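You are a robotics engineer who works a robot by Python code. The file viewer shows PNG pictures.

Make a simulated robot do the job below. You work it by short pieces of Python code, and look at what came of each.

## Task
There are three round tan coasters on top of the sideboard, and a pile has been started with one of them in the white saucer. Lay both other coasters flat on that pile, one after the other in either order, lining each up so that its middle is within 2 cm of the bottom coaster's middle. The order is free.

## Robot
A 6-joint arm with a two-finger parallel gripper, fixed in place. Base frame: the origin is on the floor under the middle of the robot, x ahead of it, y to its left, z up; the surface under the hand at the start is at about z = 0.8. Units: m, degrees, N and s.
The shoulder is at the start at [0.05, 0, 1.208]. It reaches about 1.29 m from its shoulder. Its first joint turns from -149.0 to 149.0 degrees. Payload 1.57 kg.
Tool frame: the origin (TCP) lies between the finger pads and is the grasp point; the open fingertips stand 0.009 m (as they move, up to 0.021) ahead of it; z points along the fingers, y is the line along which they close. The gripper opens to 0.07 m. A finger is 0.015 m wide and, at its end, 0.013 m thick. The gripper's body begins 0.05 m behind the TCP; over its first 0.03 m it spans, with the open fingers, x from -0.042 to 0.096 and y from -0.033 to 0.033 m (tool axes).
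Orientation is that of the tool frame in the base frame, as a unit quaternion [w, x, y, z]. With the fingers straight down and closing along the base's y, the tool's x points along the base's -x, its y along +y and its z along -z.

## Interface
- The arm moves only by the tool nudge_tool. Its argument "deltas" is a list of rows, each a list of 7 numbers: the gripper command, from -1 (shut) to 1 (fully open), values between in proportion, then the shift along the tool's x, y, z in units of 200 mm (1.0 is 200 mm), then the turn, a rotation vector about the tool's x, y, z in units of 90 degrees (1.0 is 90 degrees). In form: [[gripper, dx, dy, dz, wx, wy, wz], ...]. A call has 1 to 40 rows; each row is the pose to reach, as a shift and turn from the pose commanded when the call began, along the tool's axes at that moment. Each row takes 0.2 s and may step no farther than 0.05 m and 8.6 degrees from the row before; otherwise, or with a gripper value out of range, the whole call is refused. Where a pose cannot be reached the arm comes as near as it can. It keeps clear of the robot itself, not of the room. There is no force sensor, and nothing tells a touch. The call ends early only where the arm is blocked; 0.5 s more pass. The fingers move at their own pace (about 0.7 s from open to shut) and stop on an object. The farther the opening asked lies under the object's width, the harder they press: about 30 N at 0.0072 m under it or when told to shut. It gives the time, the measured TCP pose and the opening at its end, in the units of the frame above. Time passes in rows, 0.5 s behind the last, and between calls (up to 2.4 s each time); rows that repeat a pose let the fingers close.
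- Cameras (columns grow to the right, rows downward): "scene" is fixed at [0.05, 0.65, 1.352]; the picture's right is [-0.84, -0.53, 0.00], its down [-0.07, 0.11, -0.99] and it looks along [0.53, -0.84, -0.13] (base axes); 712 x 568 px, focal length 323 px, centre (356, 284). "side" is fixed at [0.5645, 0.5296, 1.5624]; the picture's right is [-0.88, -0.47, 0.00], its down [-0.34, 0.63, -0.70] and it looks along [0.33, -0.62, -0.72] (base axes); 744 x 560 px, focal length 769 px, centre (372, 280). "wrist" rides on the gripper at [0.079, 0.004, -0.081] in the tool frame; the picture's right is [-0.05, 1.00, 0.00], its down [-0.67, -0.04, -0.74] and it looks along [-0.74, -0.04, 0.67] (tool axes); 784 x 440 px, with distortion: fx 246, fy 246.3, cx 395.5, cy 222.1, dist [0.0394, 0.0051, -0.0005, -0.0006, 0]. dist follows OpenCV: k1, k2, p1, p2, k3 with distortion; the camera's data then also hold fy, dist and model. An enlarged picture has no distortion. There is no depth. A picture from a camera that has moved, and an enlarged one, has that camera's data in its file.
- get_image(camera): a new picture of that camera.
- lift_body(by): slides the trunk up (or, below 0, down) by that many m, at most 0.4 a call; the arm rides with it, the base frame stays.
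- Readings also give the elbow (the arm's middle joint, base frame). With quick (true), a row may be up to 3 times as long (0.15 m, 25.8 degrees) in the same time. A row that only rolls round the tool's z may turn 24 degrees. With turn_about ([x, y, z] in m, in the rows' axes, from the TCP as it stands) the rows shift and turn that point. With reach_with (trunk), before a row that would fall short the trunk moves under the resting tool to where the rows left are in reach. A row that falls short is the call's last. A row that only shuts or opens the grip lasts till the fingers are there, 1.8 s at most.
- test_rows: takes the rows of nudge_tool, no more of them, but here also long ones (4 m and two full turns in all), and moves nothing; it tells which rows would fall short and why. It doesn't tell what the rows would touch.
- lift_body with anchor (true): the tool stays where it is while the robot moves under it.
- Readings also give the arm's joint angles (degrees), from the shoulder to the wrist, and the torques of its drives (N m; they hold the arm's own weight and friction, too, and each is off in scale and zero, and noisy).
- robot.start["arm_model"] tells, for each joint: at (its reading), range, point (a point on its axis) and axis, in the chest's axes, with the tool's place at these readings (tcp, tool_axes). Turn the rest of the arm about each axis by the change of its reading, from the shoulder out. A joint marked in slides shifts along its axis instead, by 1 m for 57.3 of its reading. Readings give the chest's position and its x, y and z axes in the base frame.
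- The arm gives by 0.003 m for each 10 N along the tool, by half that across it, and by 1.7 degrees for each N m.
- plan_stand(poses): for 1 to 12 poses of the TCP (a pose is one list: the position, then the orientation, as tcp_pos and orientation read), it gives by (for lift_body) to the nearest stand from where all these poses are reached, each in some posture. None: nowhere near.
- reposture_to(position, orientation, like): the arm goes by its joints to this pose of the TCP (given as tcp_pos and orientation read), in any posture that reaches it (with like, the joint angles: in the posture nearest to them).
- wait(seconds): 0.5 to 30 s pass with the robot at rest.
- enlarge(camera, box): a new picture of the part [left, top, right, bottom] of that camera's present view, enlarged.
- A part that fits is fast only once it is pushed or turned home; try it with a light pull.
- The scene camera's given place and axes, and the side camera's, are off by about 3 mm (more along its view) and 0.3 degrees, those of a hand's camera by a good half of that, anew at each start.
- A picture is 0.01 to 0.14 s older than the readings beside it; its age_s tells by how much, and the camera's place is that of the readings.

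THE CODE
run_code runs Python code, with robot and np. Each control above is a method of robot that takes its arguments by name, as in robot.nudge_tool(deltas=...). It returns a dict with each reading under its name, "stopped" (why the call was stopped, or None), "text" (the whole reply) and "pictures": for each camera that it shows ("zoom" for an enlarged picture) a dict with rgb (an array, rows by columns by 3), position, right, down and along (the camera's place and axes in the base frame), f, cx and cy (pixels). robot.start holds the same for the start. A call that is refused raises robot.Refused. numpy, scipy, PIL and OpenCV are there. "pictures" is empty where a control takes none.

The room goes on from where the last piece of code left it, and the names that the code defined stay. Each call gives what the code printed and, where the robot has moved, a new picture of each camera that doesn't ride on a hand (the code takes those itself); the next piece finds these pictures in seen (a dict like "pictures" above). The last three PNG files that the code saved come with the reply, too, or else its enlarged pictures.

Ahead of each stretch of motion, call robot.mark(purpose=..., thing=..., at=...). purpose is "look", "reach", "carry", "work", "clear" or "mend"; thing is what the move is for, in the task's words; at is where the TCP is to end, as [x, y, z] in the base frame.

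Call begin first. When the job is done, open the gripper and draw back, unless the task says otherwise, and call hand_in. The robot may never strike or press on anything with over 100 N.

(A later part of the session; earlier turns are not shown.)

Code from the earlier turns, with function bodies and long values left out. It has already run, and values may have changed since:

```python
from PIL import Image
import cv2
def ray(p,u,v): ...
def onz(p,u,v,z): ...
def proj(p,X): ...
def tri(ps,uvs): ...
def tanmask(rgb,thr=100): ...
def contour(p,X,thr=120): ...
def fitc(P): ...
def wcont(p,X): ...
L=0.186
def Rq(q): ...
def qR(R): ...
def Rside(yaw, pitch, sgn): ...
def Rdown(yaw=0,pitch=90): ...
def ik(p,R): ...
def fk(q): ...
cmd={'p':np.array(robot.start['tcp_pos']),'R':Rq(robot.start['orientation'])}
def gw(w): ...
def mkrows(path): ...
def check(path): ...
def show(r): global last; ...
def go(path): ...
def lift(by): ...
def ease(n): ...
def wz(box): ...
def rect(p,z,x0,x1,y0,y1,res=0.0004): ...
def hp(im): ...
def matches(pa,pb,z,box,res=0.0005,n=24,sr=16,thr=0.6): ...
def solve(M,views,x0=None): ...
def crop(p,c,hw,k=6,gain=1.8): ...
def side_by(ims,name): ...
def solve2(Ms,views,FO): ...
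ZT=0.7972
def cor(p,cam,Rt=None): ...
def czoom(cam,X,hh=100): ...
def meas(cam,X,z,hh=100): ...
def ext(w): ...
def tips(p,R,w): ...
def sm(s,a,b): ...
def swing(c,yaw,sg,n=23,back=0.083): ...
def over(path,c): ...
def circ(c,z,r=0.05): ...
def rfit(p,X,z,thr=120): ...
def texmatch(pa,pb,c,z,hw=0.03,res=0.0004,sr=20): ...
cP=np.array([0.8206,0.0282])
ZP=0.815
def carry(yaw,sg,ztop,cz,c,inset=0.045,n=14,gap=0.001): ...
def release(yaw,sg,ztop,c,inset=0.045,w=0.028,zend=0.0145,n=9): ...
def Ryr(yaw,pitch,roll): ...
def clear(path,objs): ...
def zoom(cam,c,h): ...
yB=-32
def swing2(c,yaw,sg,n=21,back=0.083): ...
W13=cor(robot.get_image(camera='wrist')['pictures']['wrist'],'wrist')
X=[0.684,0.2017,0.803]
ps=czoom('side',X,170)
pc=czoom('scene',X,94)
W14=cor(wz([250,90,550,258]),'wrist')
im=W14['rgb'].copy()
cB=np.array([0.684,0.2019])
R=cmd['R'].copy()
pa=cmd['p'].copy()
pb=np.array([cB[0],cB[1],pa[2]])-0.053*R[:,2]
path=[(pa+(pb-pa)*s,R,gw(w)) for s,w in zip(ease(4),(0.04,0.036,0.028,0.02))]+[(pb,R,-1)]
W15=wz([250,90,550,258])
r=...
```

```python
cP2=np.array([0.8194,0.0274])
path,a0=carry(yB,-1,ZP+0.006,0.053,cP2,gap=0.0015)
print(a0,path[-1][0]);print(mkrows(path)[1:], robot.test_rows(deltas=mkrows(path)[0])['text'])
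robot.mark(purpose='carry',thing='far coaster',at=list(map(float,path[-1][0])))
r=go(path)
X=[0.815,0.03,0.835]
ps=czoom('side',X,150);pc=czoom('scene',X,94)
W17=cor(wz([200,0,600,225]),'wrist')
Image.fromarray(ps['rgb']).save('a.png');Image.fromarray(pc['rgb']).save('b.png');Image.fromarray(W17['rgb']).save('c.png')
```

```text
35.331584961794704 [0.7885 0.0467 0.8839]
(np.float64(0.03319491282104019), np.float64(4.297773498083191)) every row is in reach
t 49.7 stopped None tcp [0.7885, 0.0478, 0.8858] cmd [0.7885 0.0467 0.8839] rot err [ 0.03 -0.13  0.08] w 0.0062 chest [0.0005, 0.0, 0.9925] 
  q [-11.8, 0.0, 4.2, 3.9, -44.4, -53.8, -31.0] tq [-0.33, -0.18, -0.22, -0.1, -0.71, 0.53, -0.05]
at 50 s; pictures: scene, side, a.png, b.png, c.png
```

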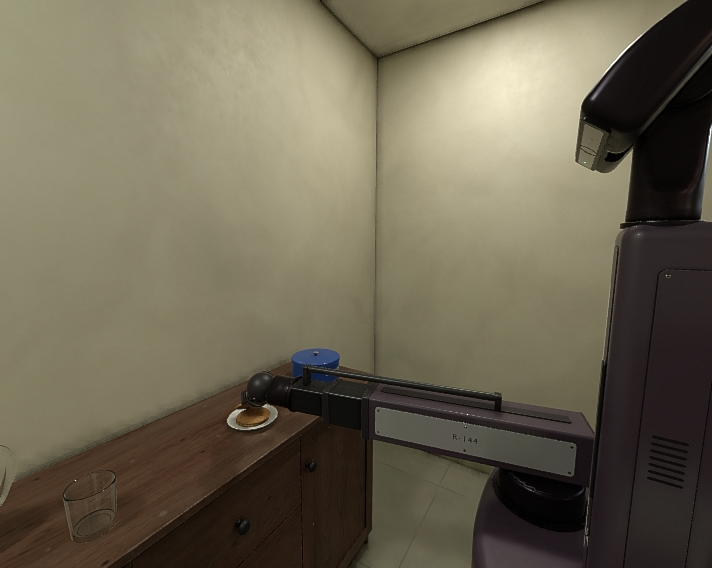

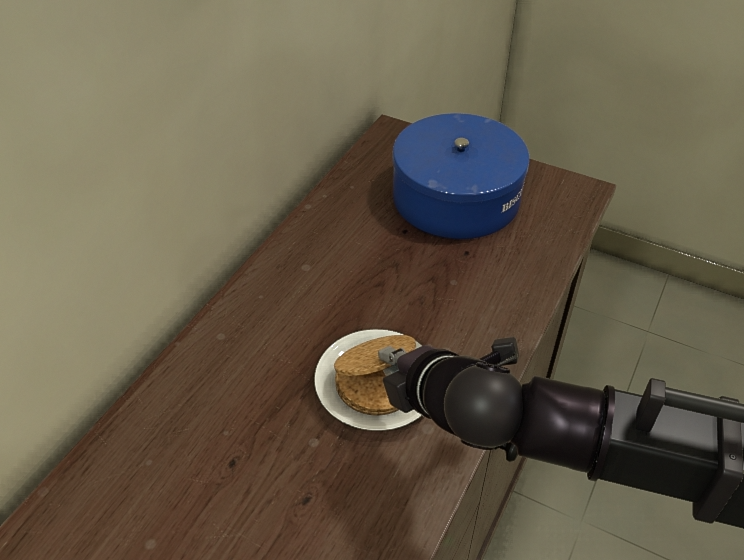

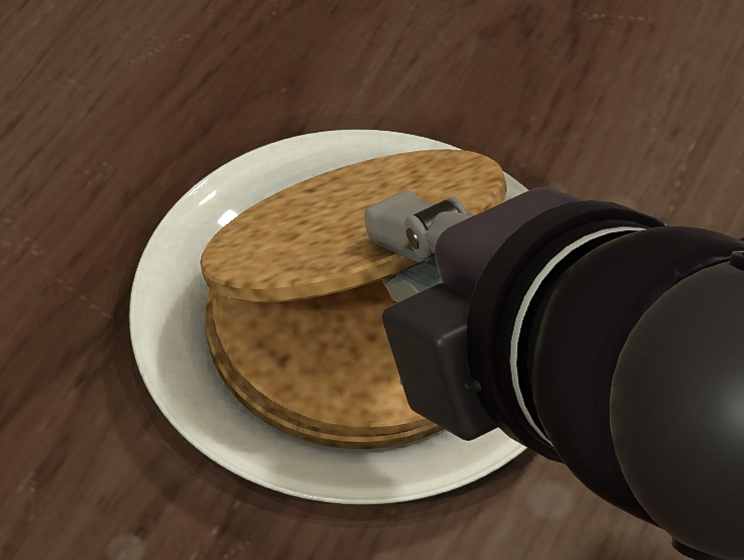

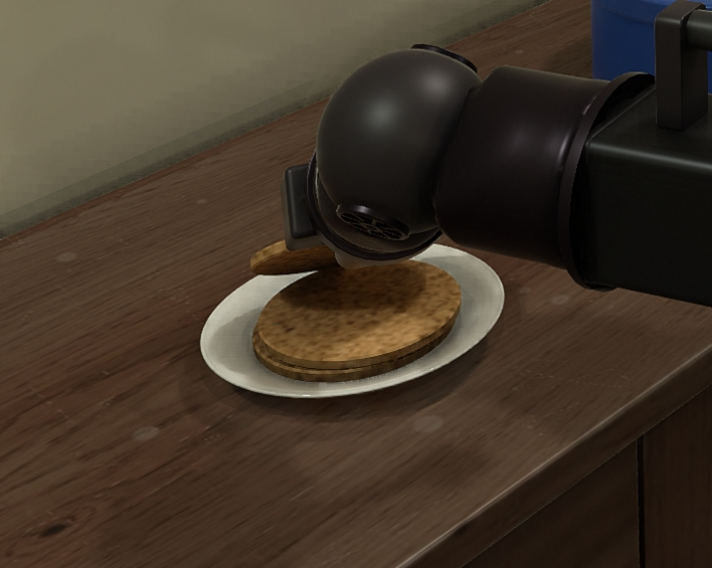

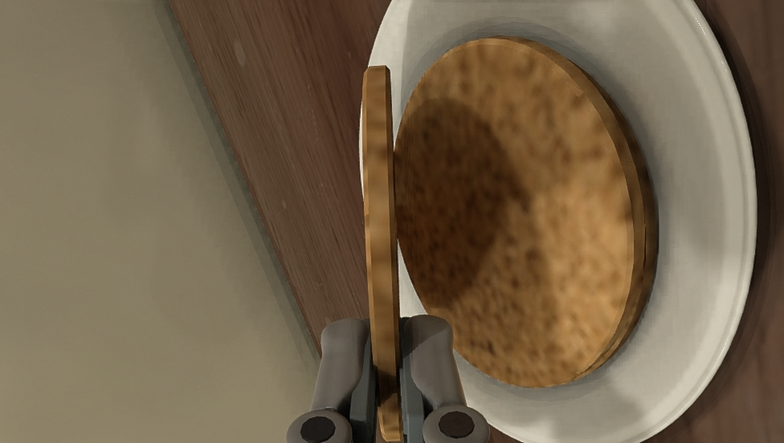

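```python
path=release(yB,-1,ZP+0.006,cP2);print(robot.test_rows(deltas=mkrows(path)[0])['text'])
robot.mark(purpose='clear',thing='far coaster',at=list(map(float,path[-1][0])))
r=go(path)
X=[0.82,0.028,0.825]
ps=czoom('side',X,150);pc=czoom('scene',X,94)
W18=cor(wz([200,0,600,225]),'wrist')
print(rfit(ps,[0.82,0.028,0.827],0.826))
Image.fromarray(ps['rgb']).save('a.png');Image.fromarray(pc['rgb']).save('b.png');Image.fromarray(W18['rgb']).save('c.png')
```

```text
-0.0292 0.8599 35.7 depth 0.0142
-0.0321 0.8571 36.7 depth 0.0128
-0.0366 0.853 38.2 depth 0.0103
-0.0421 0.848 40.1 depth 0.0068
-0.048 0.843 42.1 depth 0.0024
-0.0535 0.8387 43.8 depth -0.0021
-0.058 0.8358 45.0 depth -0.0061
-0.061 0.8355 45.1 depth -0.009
-0.062 0.8355 45.1 depth -0.01
every row is in reach
t 52.4 stopped None tcp [0.7633, 0.0637, 0.8611] cmd [0.7632 0.0625 0.8596] rot err [ 0.01 -0.13  0.04] w 0.0278 chest [0.0005, 0.0001, 0.9923] 
  q [-12.5, 0.0, 4.0, 3.7, -35.0, -59.7, -35.7] tq [-0.06, -0.1, 0.28, 0.26, -0.69, 0.5, -0.01]
(array([0.8163, 0.0299, 0.0498]), 0.6028513238289206)
at 52 s; pictures: scene, side, a.png, b.png, c.png
```

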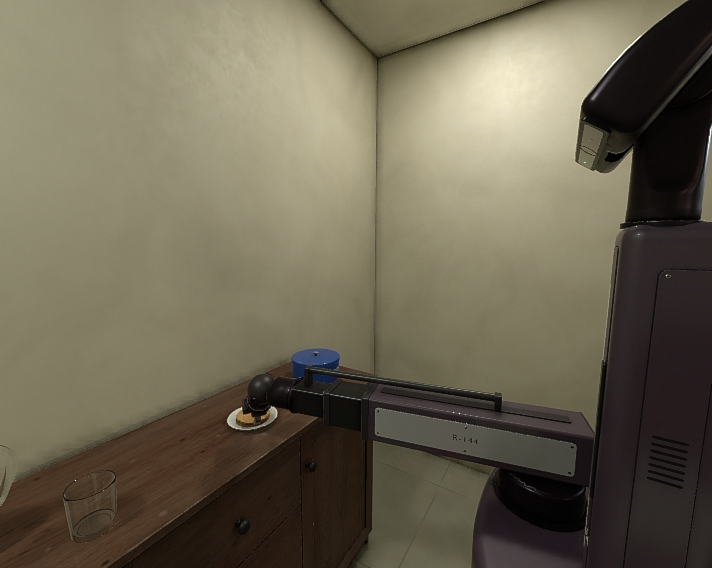

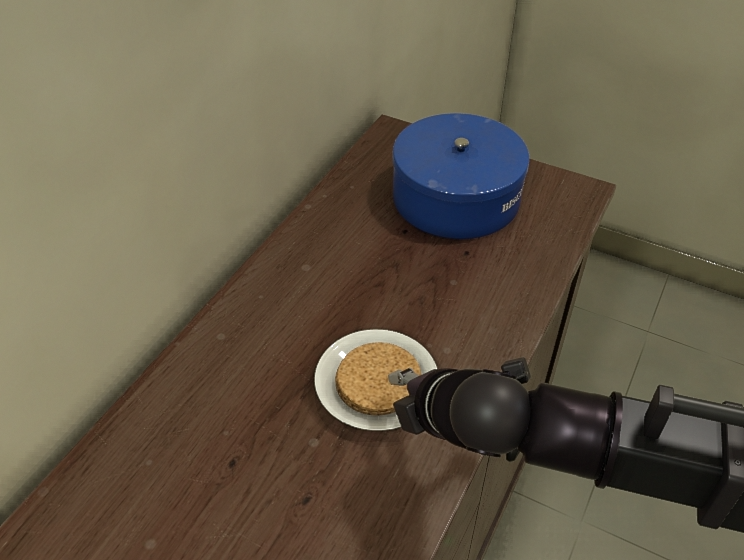

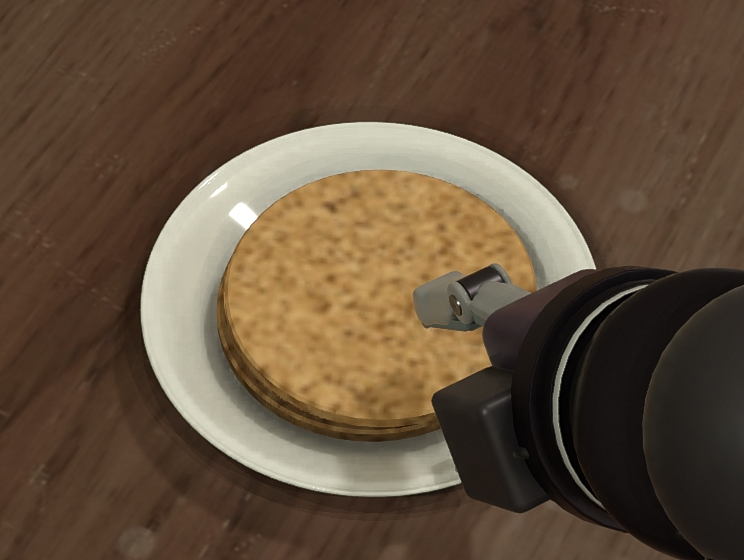

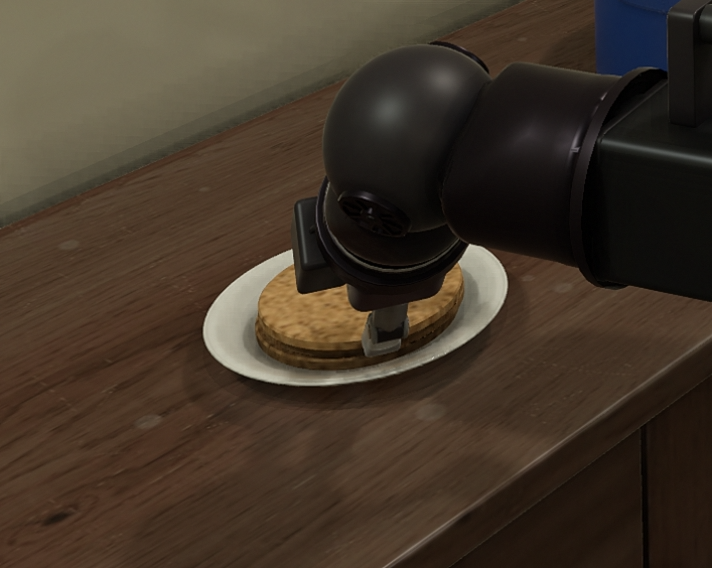

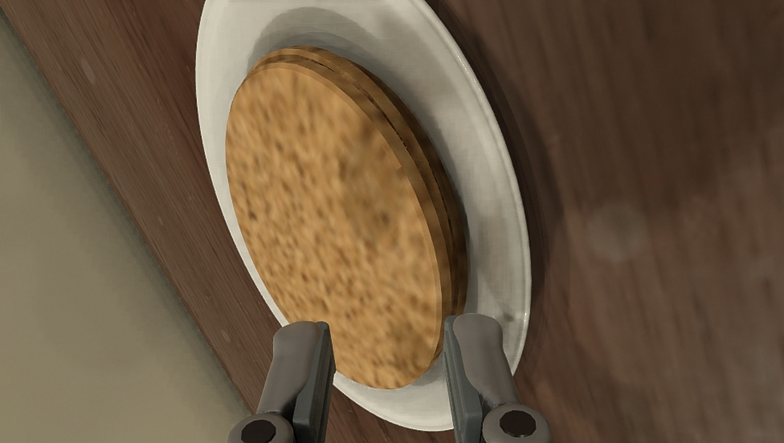

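```python
a_now=np.degrees(np.arcsin(-cmd['R'][2,2]));h=ik(cmd['p'],cmd['R'])[2]
u=np.array([np.cos(np.radians(yB)),np.sin(np.radians(yB))]);t0=cmd['p'][:2].copy();path=[]
for s in np.arange(1,10)/9:
    R=Rside(yB,a_now+(14-a_now)*sm(s,0,1),-1)
    path.append((np.r_[t0-0.11*u*sm(s,0,1),h+L*R[2,2]],R,gw(0.028+0.042*sm(s,0.35,0.8))))
print(mkrows(path)[1:],robot.test_rows(deltas=mkrows(path)[0])['text'],ik(*path[-1][:2]))
robot.mark(purpose='clear',thing='far coaster',at=list(map(float,path[-1][0])))
r=go(path)
X=[0.82,0.028,0.825]
ps=czoom('side',X,130);pc=czoom('scene',X,94)
W19=cor(robot.get_image(camera='wrist')['pictures']['wrist'],'wrist')
f=rfit(ps,[0.82,0.028,0.827],0.826);print(f,'offset',np.linalg.norm(f[0][:2]-cP))
c=wcont(ps,[0.82,0.028,0.827]);print('saucer',fitc(onz(ps,c[:,0],c[:,1],0.8172)))
Image.fromarray(ps['rgb']).save('a.png');Image.fromarray(pc['rgb']).save('b.png');Image.fromarray(W19['rgb']).save('c.png')
```

```text
(np.float64(0.02445168255229203), np.float64(5.408690264051283)) every row is in reach [ 24.8778   0.5145   0.9915 -73.4216 -57.9813  -8.9696]
t 54.7 stopped None tcp [0.6702, 0.1193, 0.948] cmd [0.6699 0.1208 0.9465] rot err [0.03 0.14 0.03] w 0.0696 chest [0.0005, 0.0, 0.9927] 
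  q [-24.8, 0.0, 1.1, 0.8, -73.2, -57.9, -9.1] tq [0.28, -0.1, 0.25, 0.25, -1.09, 0.3, -0.03]
(array([0.8163, 0.0299, 0.0498]), 0.9013641133263379) offset 0.004643568559082312
saucer (array([0.8204, 0.0286]), np.float64(0.07466962845396291), np.float64(0.0002697844955495952))
at 55 s; pictures: scene, side, a.png, b.png, c.png
```

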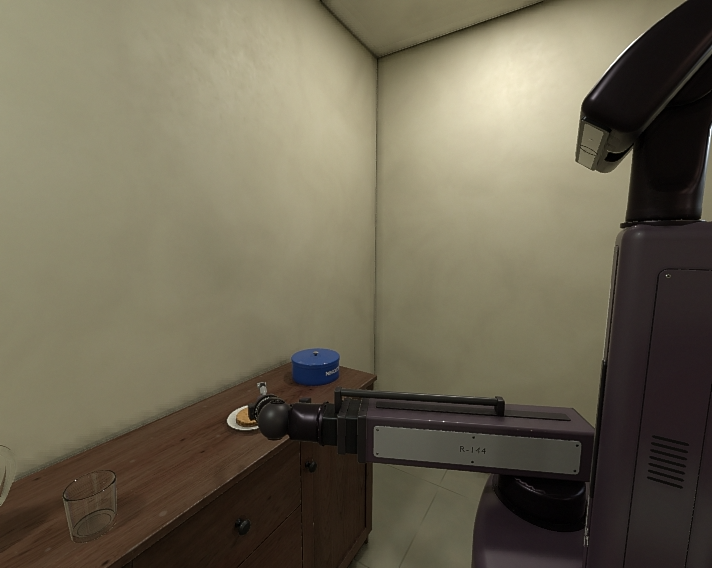

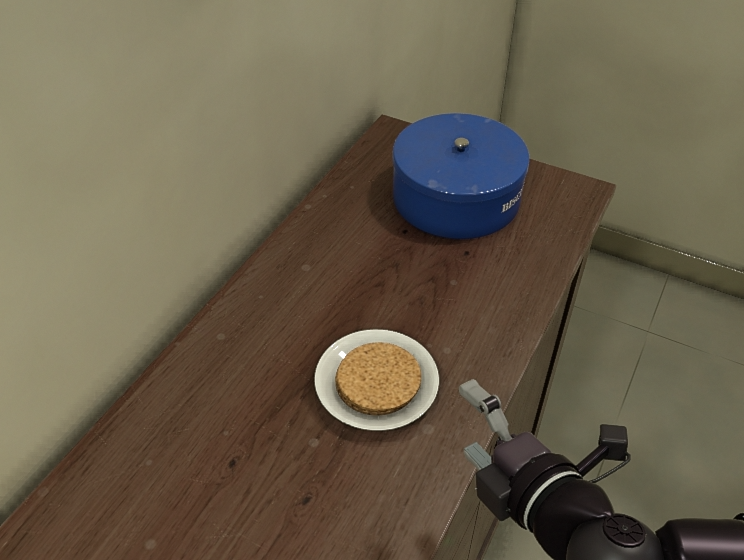

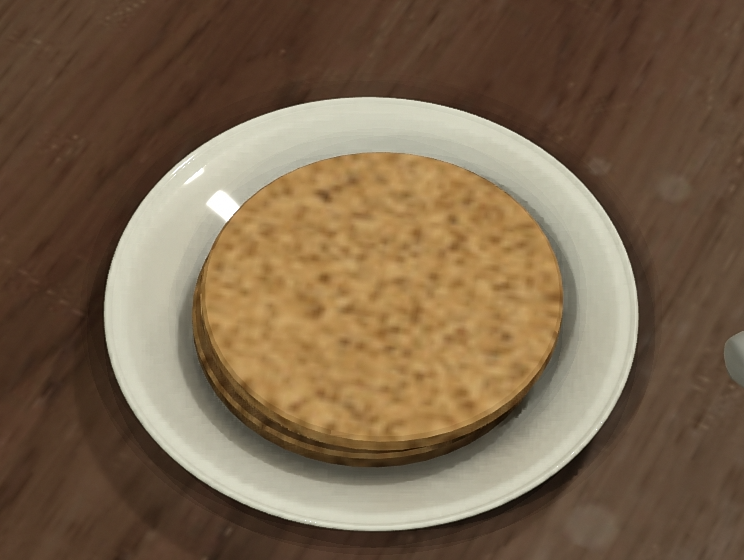

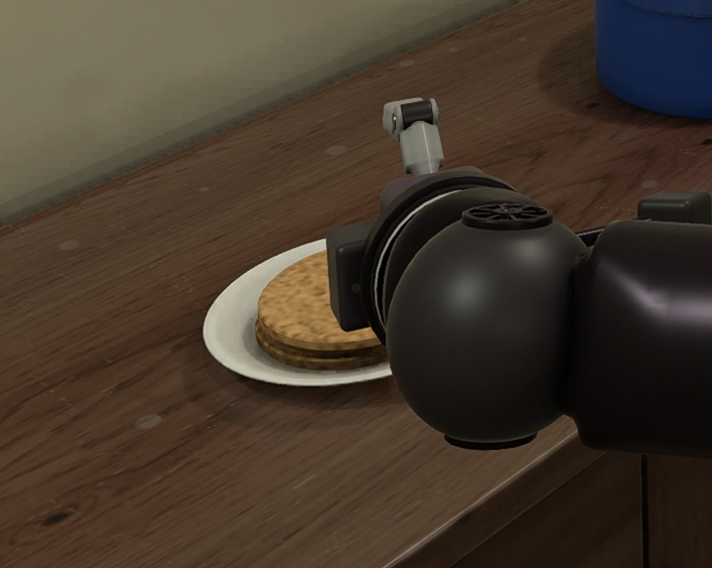

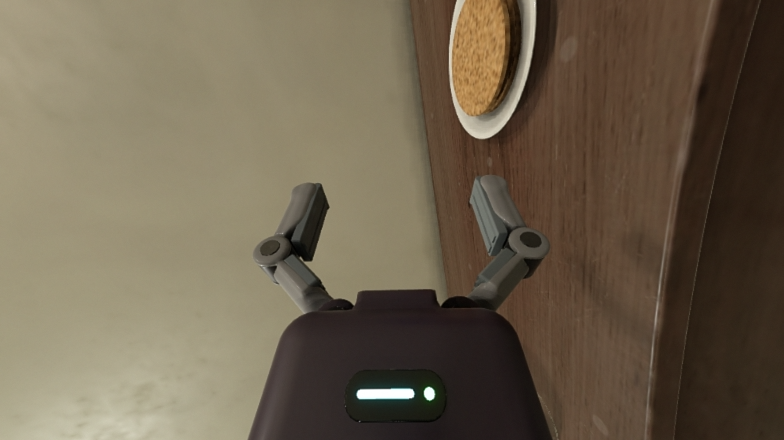

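Request:
hand_in()

```text
Handed in.
```

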